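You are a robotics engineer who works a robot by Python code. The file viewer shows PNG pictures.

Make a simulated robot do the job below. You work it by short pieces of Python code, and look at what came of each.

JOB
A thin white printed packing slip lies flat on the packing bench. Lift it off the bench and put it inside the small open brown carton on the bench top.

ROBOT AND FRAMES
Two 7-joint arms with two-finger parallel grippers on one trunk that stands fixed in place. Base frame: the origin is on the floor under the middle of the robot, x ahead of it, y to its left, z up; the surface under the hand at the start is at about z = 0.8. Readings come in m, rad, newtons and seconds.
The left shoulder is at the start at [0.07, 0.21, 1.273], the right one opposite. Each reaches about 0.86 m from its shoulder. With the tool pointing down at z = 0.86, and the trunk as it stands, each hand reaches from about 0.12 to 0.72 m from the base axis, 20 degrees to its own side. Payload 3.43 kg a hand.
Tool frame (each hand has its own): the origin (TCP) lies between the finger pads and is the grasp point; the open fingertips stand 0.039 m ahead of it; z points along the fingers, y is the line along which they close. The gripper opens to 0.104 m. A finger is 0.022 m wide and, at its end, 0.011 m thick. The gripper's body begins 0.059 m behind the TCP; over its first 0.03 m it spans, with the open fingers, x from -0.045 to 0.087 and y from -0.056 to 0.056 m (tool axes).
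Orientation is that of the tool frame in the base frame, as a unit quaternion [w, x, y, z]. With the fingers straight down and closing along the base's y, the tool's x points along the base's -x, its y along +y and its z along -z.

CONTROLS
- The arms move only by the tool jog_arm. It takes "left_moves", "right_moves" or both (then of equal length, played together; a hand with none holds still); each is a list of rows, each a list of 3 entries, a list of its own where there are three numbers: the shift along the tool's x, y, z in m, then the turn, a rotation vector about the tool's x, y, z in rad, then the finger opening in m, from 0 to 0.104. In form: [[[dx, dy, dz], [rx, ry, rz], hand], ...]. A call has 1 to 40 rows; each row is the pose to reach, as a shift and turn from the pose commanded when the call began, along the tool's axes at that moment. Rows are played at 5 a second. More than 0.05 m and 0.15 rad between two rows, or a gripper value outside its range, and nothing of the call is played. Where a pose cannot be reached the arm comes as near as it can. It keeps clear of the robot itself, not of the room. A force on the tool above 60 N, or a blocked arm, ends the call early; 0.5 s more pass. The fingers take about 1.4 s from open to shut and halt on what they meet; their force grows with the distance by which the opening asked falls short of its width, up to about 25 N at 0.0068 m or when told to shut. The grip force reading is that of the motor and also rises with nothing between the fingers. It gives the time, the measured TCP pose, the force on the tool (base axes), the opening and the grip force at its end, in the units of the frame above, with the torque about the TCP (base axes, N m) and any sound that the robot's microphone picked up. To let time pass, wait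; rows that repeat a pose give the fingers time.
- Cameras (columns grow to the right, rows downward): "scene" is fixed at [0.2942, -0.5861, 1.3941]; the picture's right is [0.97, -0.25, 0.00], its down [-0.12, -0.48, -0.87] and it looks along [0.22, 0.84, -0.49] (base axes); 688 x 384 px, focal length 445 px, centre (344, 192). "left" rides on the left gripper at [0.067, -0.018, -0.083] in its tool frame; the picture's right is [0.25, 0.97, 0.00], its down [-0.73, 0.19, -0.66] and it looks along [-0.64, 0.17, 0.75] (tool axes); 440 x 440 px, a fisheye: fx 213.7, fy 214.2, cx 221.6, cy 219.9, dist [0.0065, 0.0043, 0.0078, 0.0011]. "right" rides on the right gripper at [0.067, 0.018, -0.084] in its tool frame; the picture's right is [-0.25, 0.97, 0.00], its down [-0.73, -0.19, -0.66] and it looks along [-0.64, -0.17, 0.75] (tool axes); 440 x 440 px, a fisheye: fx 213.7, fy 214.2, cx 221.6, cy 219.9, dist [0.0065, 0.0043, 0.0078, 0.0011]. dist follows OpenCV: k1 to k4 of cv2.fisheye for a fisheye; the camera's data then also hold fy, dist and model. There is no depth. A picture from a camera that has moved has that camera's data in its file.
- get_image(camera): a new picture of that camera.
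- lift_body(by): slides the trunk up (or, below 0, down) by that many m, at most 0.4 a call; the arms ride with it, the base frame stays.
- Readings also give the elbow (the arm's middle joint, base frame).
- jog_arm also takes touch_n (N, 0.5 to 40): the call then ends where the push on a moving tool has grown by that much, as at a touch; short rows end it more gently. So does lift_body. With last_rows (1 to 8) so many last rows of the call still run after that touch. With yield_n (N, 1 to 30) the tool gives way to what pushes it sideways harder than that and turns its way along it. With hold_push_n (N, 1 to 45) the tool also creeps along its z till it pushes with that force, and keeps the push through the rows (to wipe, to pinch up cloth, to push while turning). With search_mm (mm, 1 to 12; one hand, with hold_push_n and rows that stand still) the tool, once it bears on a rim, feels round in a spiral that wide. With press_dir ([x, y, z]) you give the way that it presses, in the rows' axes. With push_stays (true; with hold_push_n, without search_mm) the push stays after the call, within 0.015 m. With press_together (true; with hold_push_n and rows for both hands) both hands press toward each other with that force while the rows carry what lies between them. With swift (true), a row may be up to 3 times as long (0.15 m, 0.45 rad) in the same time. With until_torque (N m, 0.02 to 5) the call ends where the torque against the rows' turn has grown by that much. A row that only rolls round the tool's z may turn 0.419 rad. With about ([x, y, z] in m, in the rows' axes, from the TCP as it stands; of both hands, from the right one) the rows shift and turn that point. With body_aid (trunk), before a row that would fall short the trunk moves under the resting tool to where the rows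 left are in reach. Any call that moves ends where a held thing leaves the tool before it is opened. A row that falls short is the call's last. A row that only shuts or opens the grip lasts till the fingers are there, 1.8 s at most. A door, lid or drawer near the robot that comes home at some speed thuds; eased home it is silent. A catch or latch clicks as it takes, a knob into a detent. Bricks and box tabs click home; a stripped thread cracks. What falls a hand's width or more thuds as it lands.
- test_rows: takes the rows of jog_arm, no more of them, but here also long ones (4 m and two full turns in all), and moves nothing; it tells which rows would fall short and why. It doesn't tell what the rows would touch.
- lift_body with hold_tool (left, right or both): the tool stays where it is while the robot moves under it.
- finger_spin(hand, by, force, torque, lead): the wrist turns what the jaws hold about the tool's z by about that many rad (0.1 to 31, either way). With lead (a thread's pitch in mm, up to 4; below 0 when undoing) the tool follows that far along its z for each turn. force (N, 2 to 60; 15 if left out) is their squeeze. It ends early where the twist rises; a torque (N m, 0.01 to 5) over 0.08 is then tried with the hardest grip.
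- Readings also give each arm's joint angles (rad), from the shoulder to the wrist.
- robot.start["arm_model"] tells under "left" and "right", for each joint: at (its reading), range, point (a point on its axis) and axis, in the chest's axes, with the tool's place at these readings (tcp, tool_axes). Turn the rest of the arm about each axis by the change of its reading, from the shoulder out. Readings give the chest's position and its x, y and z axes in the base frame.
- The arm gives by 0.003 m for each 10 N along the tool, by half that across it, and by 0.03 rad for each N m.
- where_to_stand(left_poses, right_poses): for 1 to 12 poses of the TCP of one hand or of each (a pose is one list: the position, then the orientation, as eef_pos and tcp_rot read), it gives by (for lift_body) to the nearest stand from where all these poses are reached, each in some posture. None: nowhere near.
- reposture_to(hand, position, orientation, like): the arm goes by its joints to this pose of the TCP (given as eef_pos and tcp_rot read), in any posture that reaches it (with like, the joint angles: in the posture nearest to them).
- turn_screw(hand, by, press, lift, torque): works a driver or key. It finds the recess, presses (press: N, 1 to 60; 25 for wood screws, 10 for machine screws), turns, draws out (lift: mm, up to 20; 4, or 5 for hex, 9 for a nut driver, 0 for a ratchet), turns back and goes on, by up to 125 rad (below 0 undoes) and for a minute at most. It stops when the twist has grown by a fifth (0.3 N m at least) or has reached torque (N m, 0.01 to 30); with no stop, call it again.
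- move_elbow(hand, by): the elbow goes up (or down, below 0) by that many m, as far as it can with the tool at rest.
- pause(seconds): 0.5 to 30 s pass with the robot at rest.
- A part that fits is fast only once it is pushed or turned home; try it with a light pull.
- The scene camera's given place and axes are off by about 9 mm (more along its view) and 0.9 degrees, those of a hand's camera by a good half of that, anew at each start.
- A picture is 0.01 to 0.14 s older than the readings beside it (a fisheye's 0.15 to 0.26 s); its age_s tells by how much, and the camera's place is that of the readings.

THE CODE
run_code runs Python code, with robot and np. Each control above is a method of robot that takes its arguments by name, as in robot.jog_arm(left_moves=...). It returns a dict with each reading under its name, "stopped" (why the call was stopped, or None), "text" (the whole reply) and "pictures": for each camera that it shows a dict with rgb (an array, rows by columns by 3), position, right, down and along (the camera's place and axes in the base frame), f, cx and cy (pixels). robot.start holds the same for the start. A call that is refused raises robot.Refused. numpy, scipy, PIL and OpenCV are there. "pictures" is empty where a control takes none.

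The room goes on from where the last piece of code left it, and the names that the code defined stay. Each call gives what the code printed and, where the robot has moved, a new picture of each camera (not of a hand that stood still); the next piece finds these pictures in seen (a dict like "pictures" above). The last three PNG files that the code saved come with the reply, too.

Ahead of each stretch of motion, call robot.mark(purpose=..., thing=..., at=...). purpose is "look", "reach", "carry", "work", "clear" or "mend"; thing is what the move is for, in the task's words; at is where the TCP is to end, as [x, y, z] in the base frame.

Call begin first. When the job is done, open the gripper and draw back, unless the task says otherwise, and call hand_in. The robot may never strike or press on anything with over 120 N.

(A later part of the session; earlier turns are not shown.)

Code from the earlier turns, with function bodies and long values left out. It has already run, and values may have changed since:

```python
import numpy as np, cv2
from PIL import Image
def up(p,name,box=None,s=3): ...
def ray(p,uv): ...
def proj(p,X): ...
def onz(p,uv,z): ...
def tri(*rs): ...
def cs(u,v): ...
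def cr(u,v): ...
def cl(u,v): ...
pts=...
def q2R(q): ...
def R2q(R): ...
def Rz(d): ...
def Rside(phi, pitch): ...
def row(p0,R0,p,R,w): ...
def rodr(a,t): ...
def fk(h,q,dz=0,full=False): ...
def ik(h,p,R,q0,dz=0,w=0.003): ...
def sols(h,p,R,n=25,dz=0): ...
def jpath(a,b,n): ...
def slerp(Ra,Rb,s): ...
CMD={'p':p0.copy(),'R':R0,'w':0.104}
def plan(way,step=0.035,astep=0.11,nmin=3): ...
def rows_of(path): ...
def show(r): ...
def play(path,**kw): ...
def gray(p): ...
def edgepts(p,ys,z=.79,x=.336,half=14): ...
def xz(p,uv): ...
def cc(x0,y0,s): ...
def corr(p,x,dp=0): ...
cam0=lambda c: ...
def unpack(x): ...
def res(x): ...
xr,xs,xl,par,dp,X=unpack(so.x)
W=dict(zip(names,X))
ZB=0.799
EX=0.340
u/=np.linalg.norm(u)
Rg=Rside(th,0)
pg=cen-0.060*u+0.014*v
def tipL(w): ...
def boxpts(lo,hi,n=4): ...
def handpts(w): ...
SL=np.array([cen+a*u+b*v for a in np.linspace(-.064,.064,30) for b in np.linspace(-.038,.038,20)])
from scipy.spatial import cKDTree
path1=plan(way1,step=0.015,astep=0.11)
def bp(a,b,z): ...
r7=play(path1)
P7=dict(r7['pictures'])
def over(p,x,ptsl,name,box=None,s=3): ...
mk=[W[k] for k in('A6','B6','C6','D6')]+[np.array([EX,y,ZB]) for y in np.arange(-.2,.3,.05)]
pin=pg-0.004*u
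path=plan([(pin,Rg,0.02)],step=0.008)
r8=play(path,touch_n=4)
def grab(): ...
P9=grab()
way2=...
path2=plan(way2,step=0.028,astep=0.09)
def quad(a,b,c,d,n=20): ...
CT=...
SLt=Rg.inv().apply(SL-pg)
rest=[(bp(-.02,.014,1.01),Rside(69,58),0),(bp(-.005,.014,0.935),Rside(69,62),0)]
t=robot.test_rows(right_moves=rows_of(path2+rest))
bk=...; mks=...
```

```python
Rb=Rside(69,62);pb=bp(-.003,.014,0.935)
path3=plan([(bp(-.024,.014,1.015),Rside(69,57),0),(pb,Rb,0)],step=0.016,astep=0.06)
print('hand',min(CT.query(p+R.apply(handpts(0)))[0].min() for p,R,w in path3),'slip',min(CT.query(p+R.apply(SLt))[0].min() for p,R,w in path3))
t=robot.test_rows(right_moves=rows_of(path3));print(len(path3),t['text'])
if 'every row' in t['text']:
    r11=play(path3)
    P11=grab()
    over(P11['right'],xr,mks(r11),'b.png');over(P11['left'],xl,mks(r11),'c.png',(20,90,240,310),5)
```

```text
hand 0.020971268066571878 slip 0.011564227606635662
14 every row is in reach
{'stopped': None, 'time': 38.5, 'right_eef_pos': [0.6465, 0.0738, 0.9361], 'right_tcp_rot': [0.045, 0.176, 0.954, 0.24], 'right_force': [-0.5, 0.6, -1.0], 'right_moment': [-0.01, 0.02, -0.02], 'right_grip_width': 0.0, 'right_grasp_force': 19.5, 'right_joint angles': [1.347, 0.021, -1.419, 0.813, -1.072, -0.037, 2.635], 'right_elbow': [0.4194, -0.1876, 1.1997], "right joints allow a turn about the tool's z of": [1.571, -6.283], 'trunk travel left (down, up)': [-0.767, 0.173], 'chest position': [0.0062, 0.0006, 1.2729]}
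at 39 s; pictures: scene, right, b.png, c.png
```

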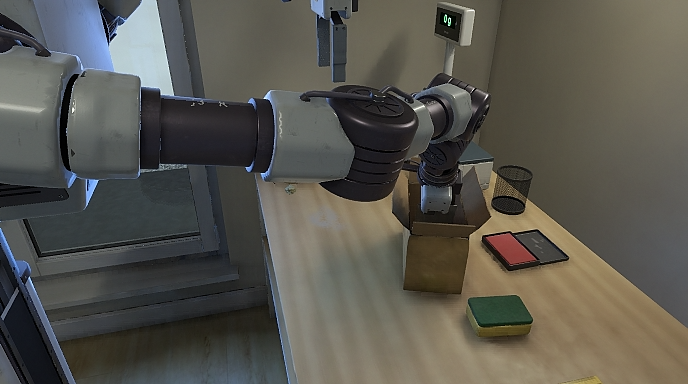

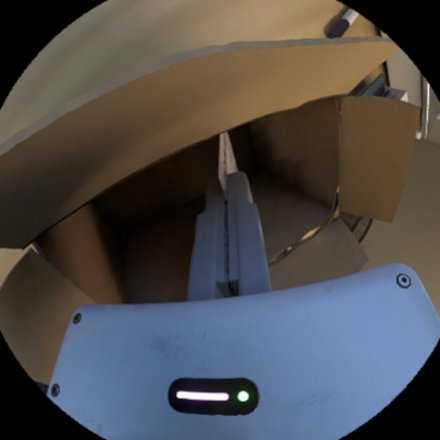

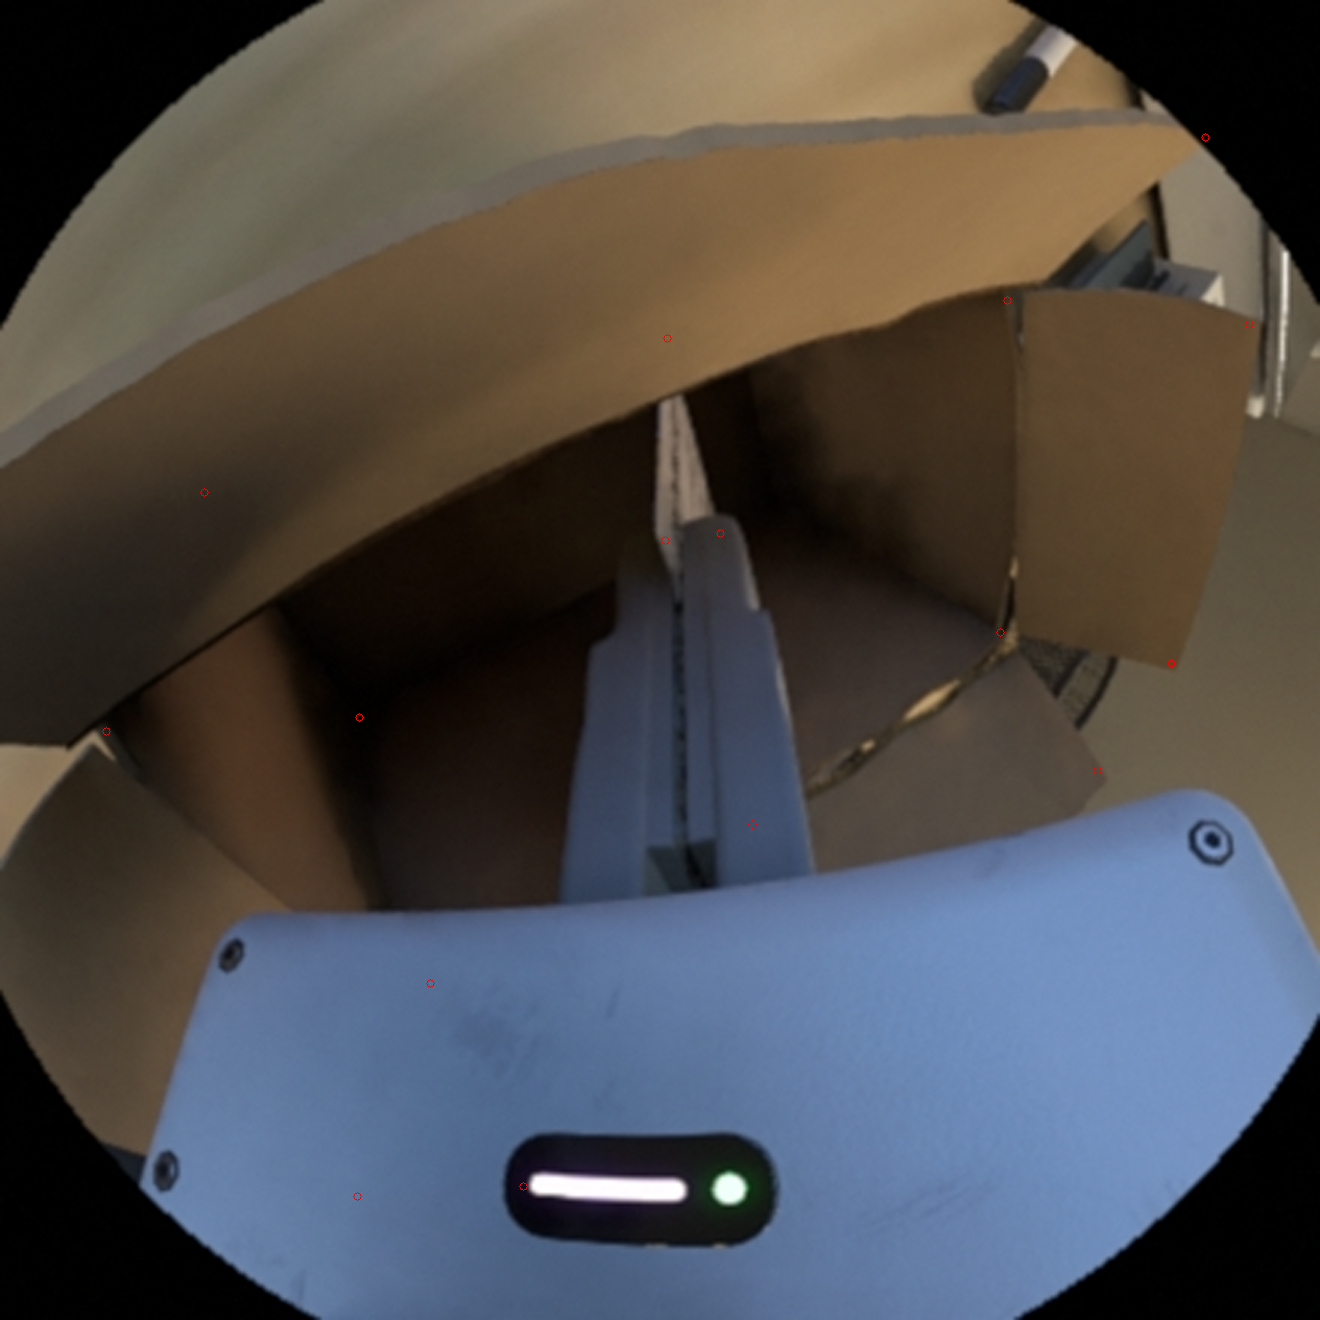

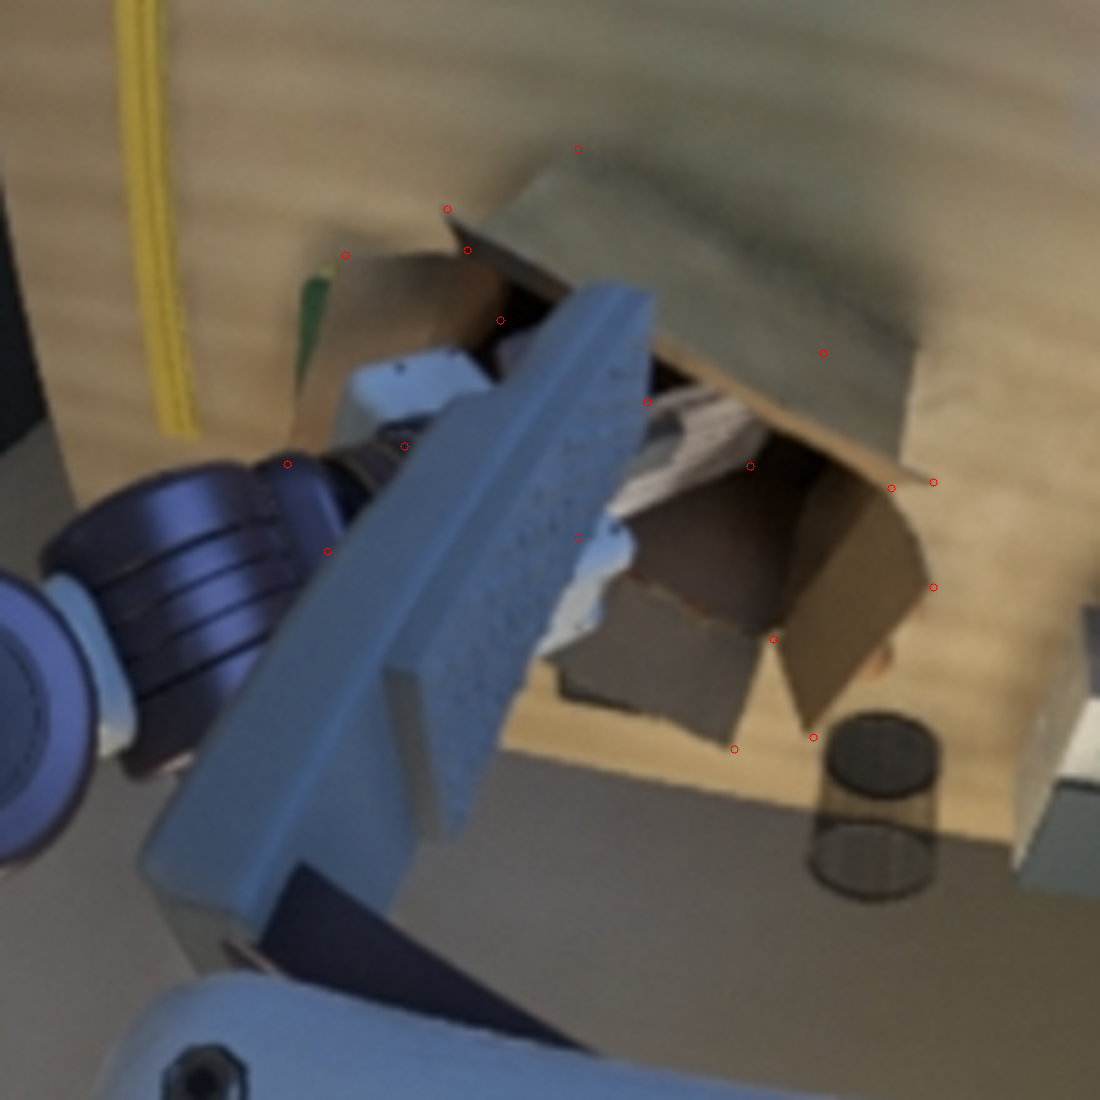

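```python
pend=bp(-.06,-.025,1.11)
CMD['w']=0.04
path4=[(pb,Rb,0.04)]+plan([(bp(-.032,.012,1.015),Rside(69,57),0.06),(pend,Rside(69,48),0.104)],step=0.022,astep=0.06)
print('hand',min(CT.query(p+R.apply(handpts(w)))[0].min() for p,R,w in path4))
t=robot.test_rows(right_moves=rows_of(path4));print(len(path4),t['text'])
if 'every row' in t['text']:
    robot.mark(purpose='clear',thing='packing slip',at=list(map(float,pend)))
    r12=play(path4)
    P12=grab()
    q=dict(P12['right']);q['rgb']=(255*(np.asarray(q['rgb'])/255.)**.7).astype(np.uint8)
    over(q,xr,bk,'b.png')
```

```text
hand 0.020971268066571878
13 every row is in reach
{'stopped': None, 'time': 42.3, 'right_eef_pos': [0.6627, 0.0064, 1.1109], 'right_tcp_rot': [0.065, 0.171, 0.918, 0.353], 'right_force': [0.6, -0.7, 0.2], 'right_moment': [0.0, -0.01, 0.02], 'right_grip_width': 0.104, 'right_grasp_force': 0.0, 'right_joint angles': [1.492, 0.325, -1.171, 1.173, -1.203, 0.058, 2.749], 'right_elbow': [0.4155, -0.2952, 1.2566], "right joints allow a turn about the tool's z of": [0.349, -6.283], 'trunk travel left (down, up)': [-0.767, 0.173], 'chest position': [0.0063, 0.0003, 1.2719]}
at 42 s; pictures: scene, right, b.png
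```

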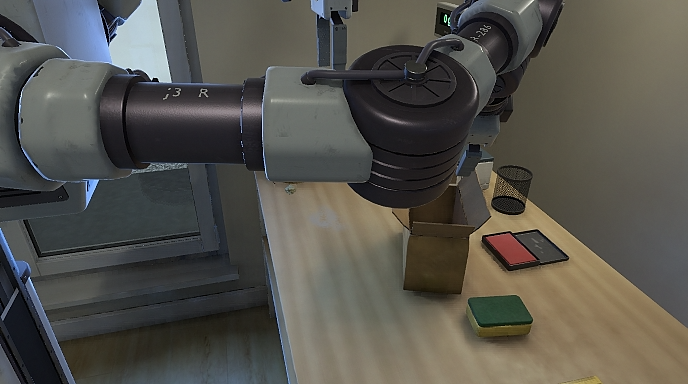

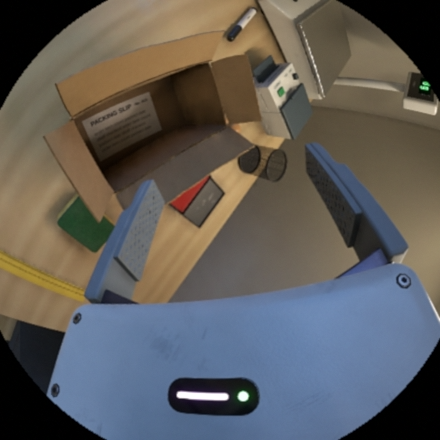

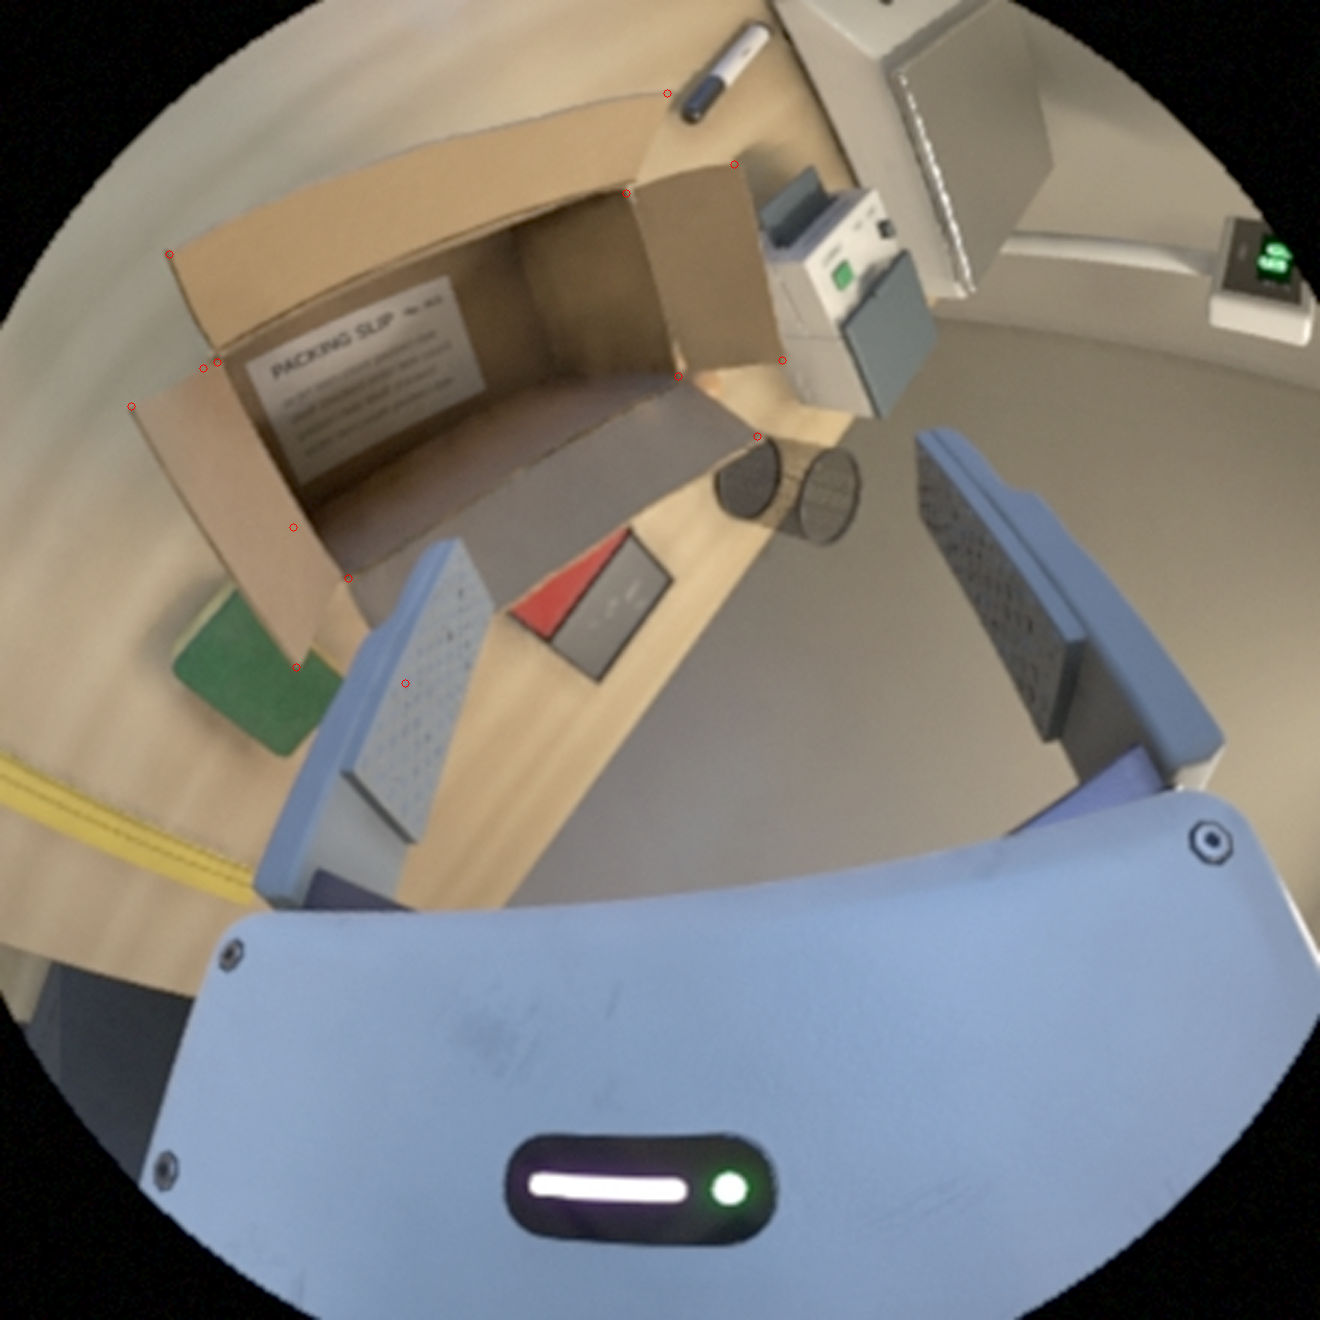

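Request:
hand_in()

```text
Handed in.
```

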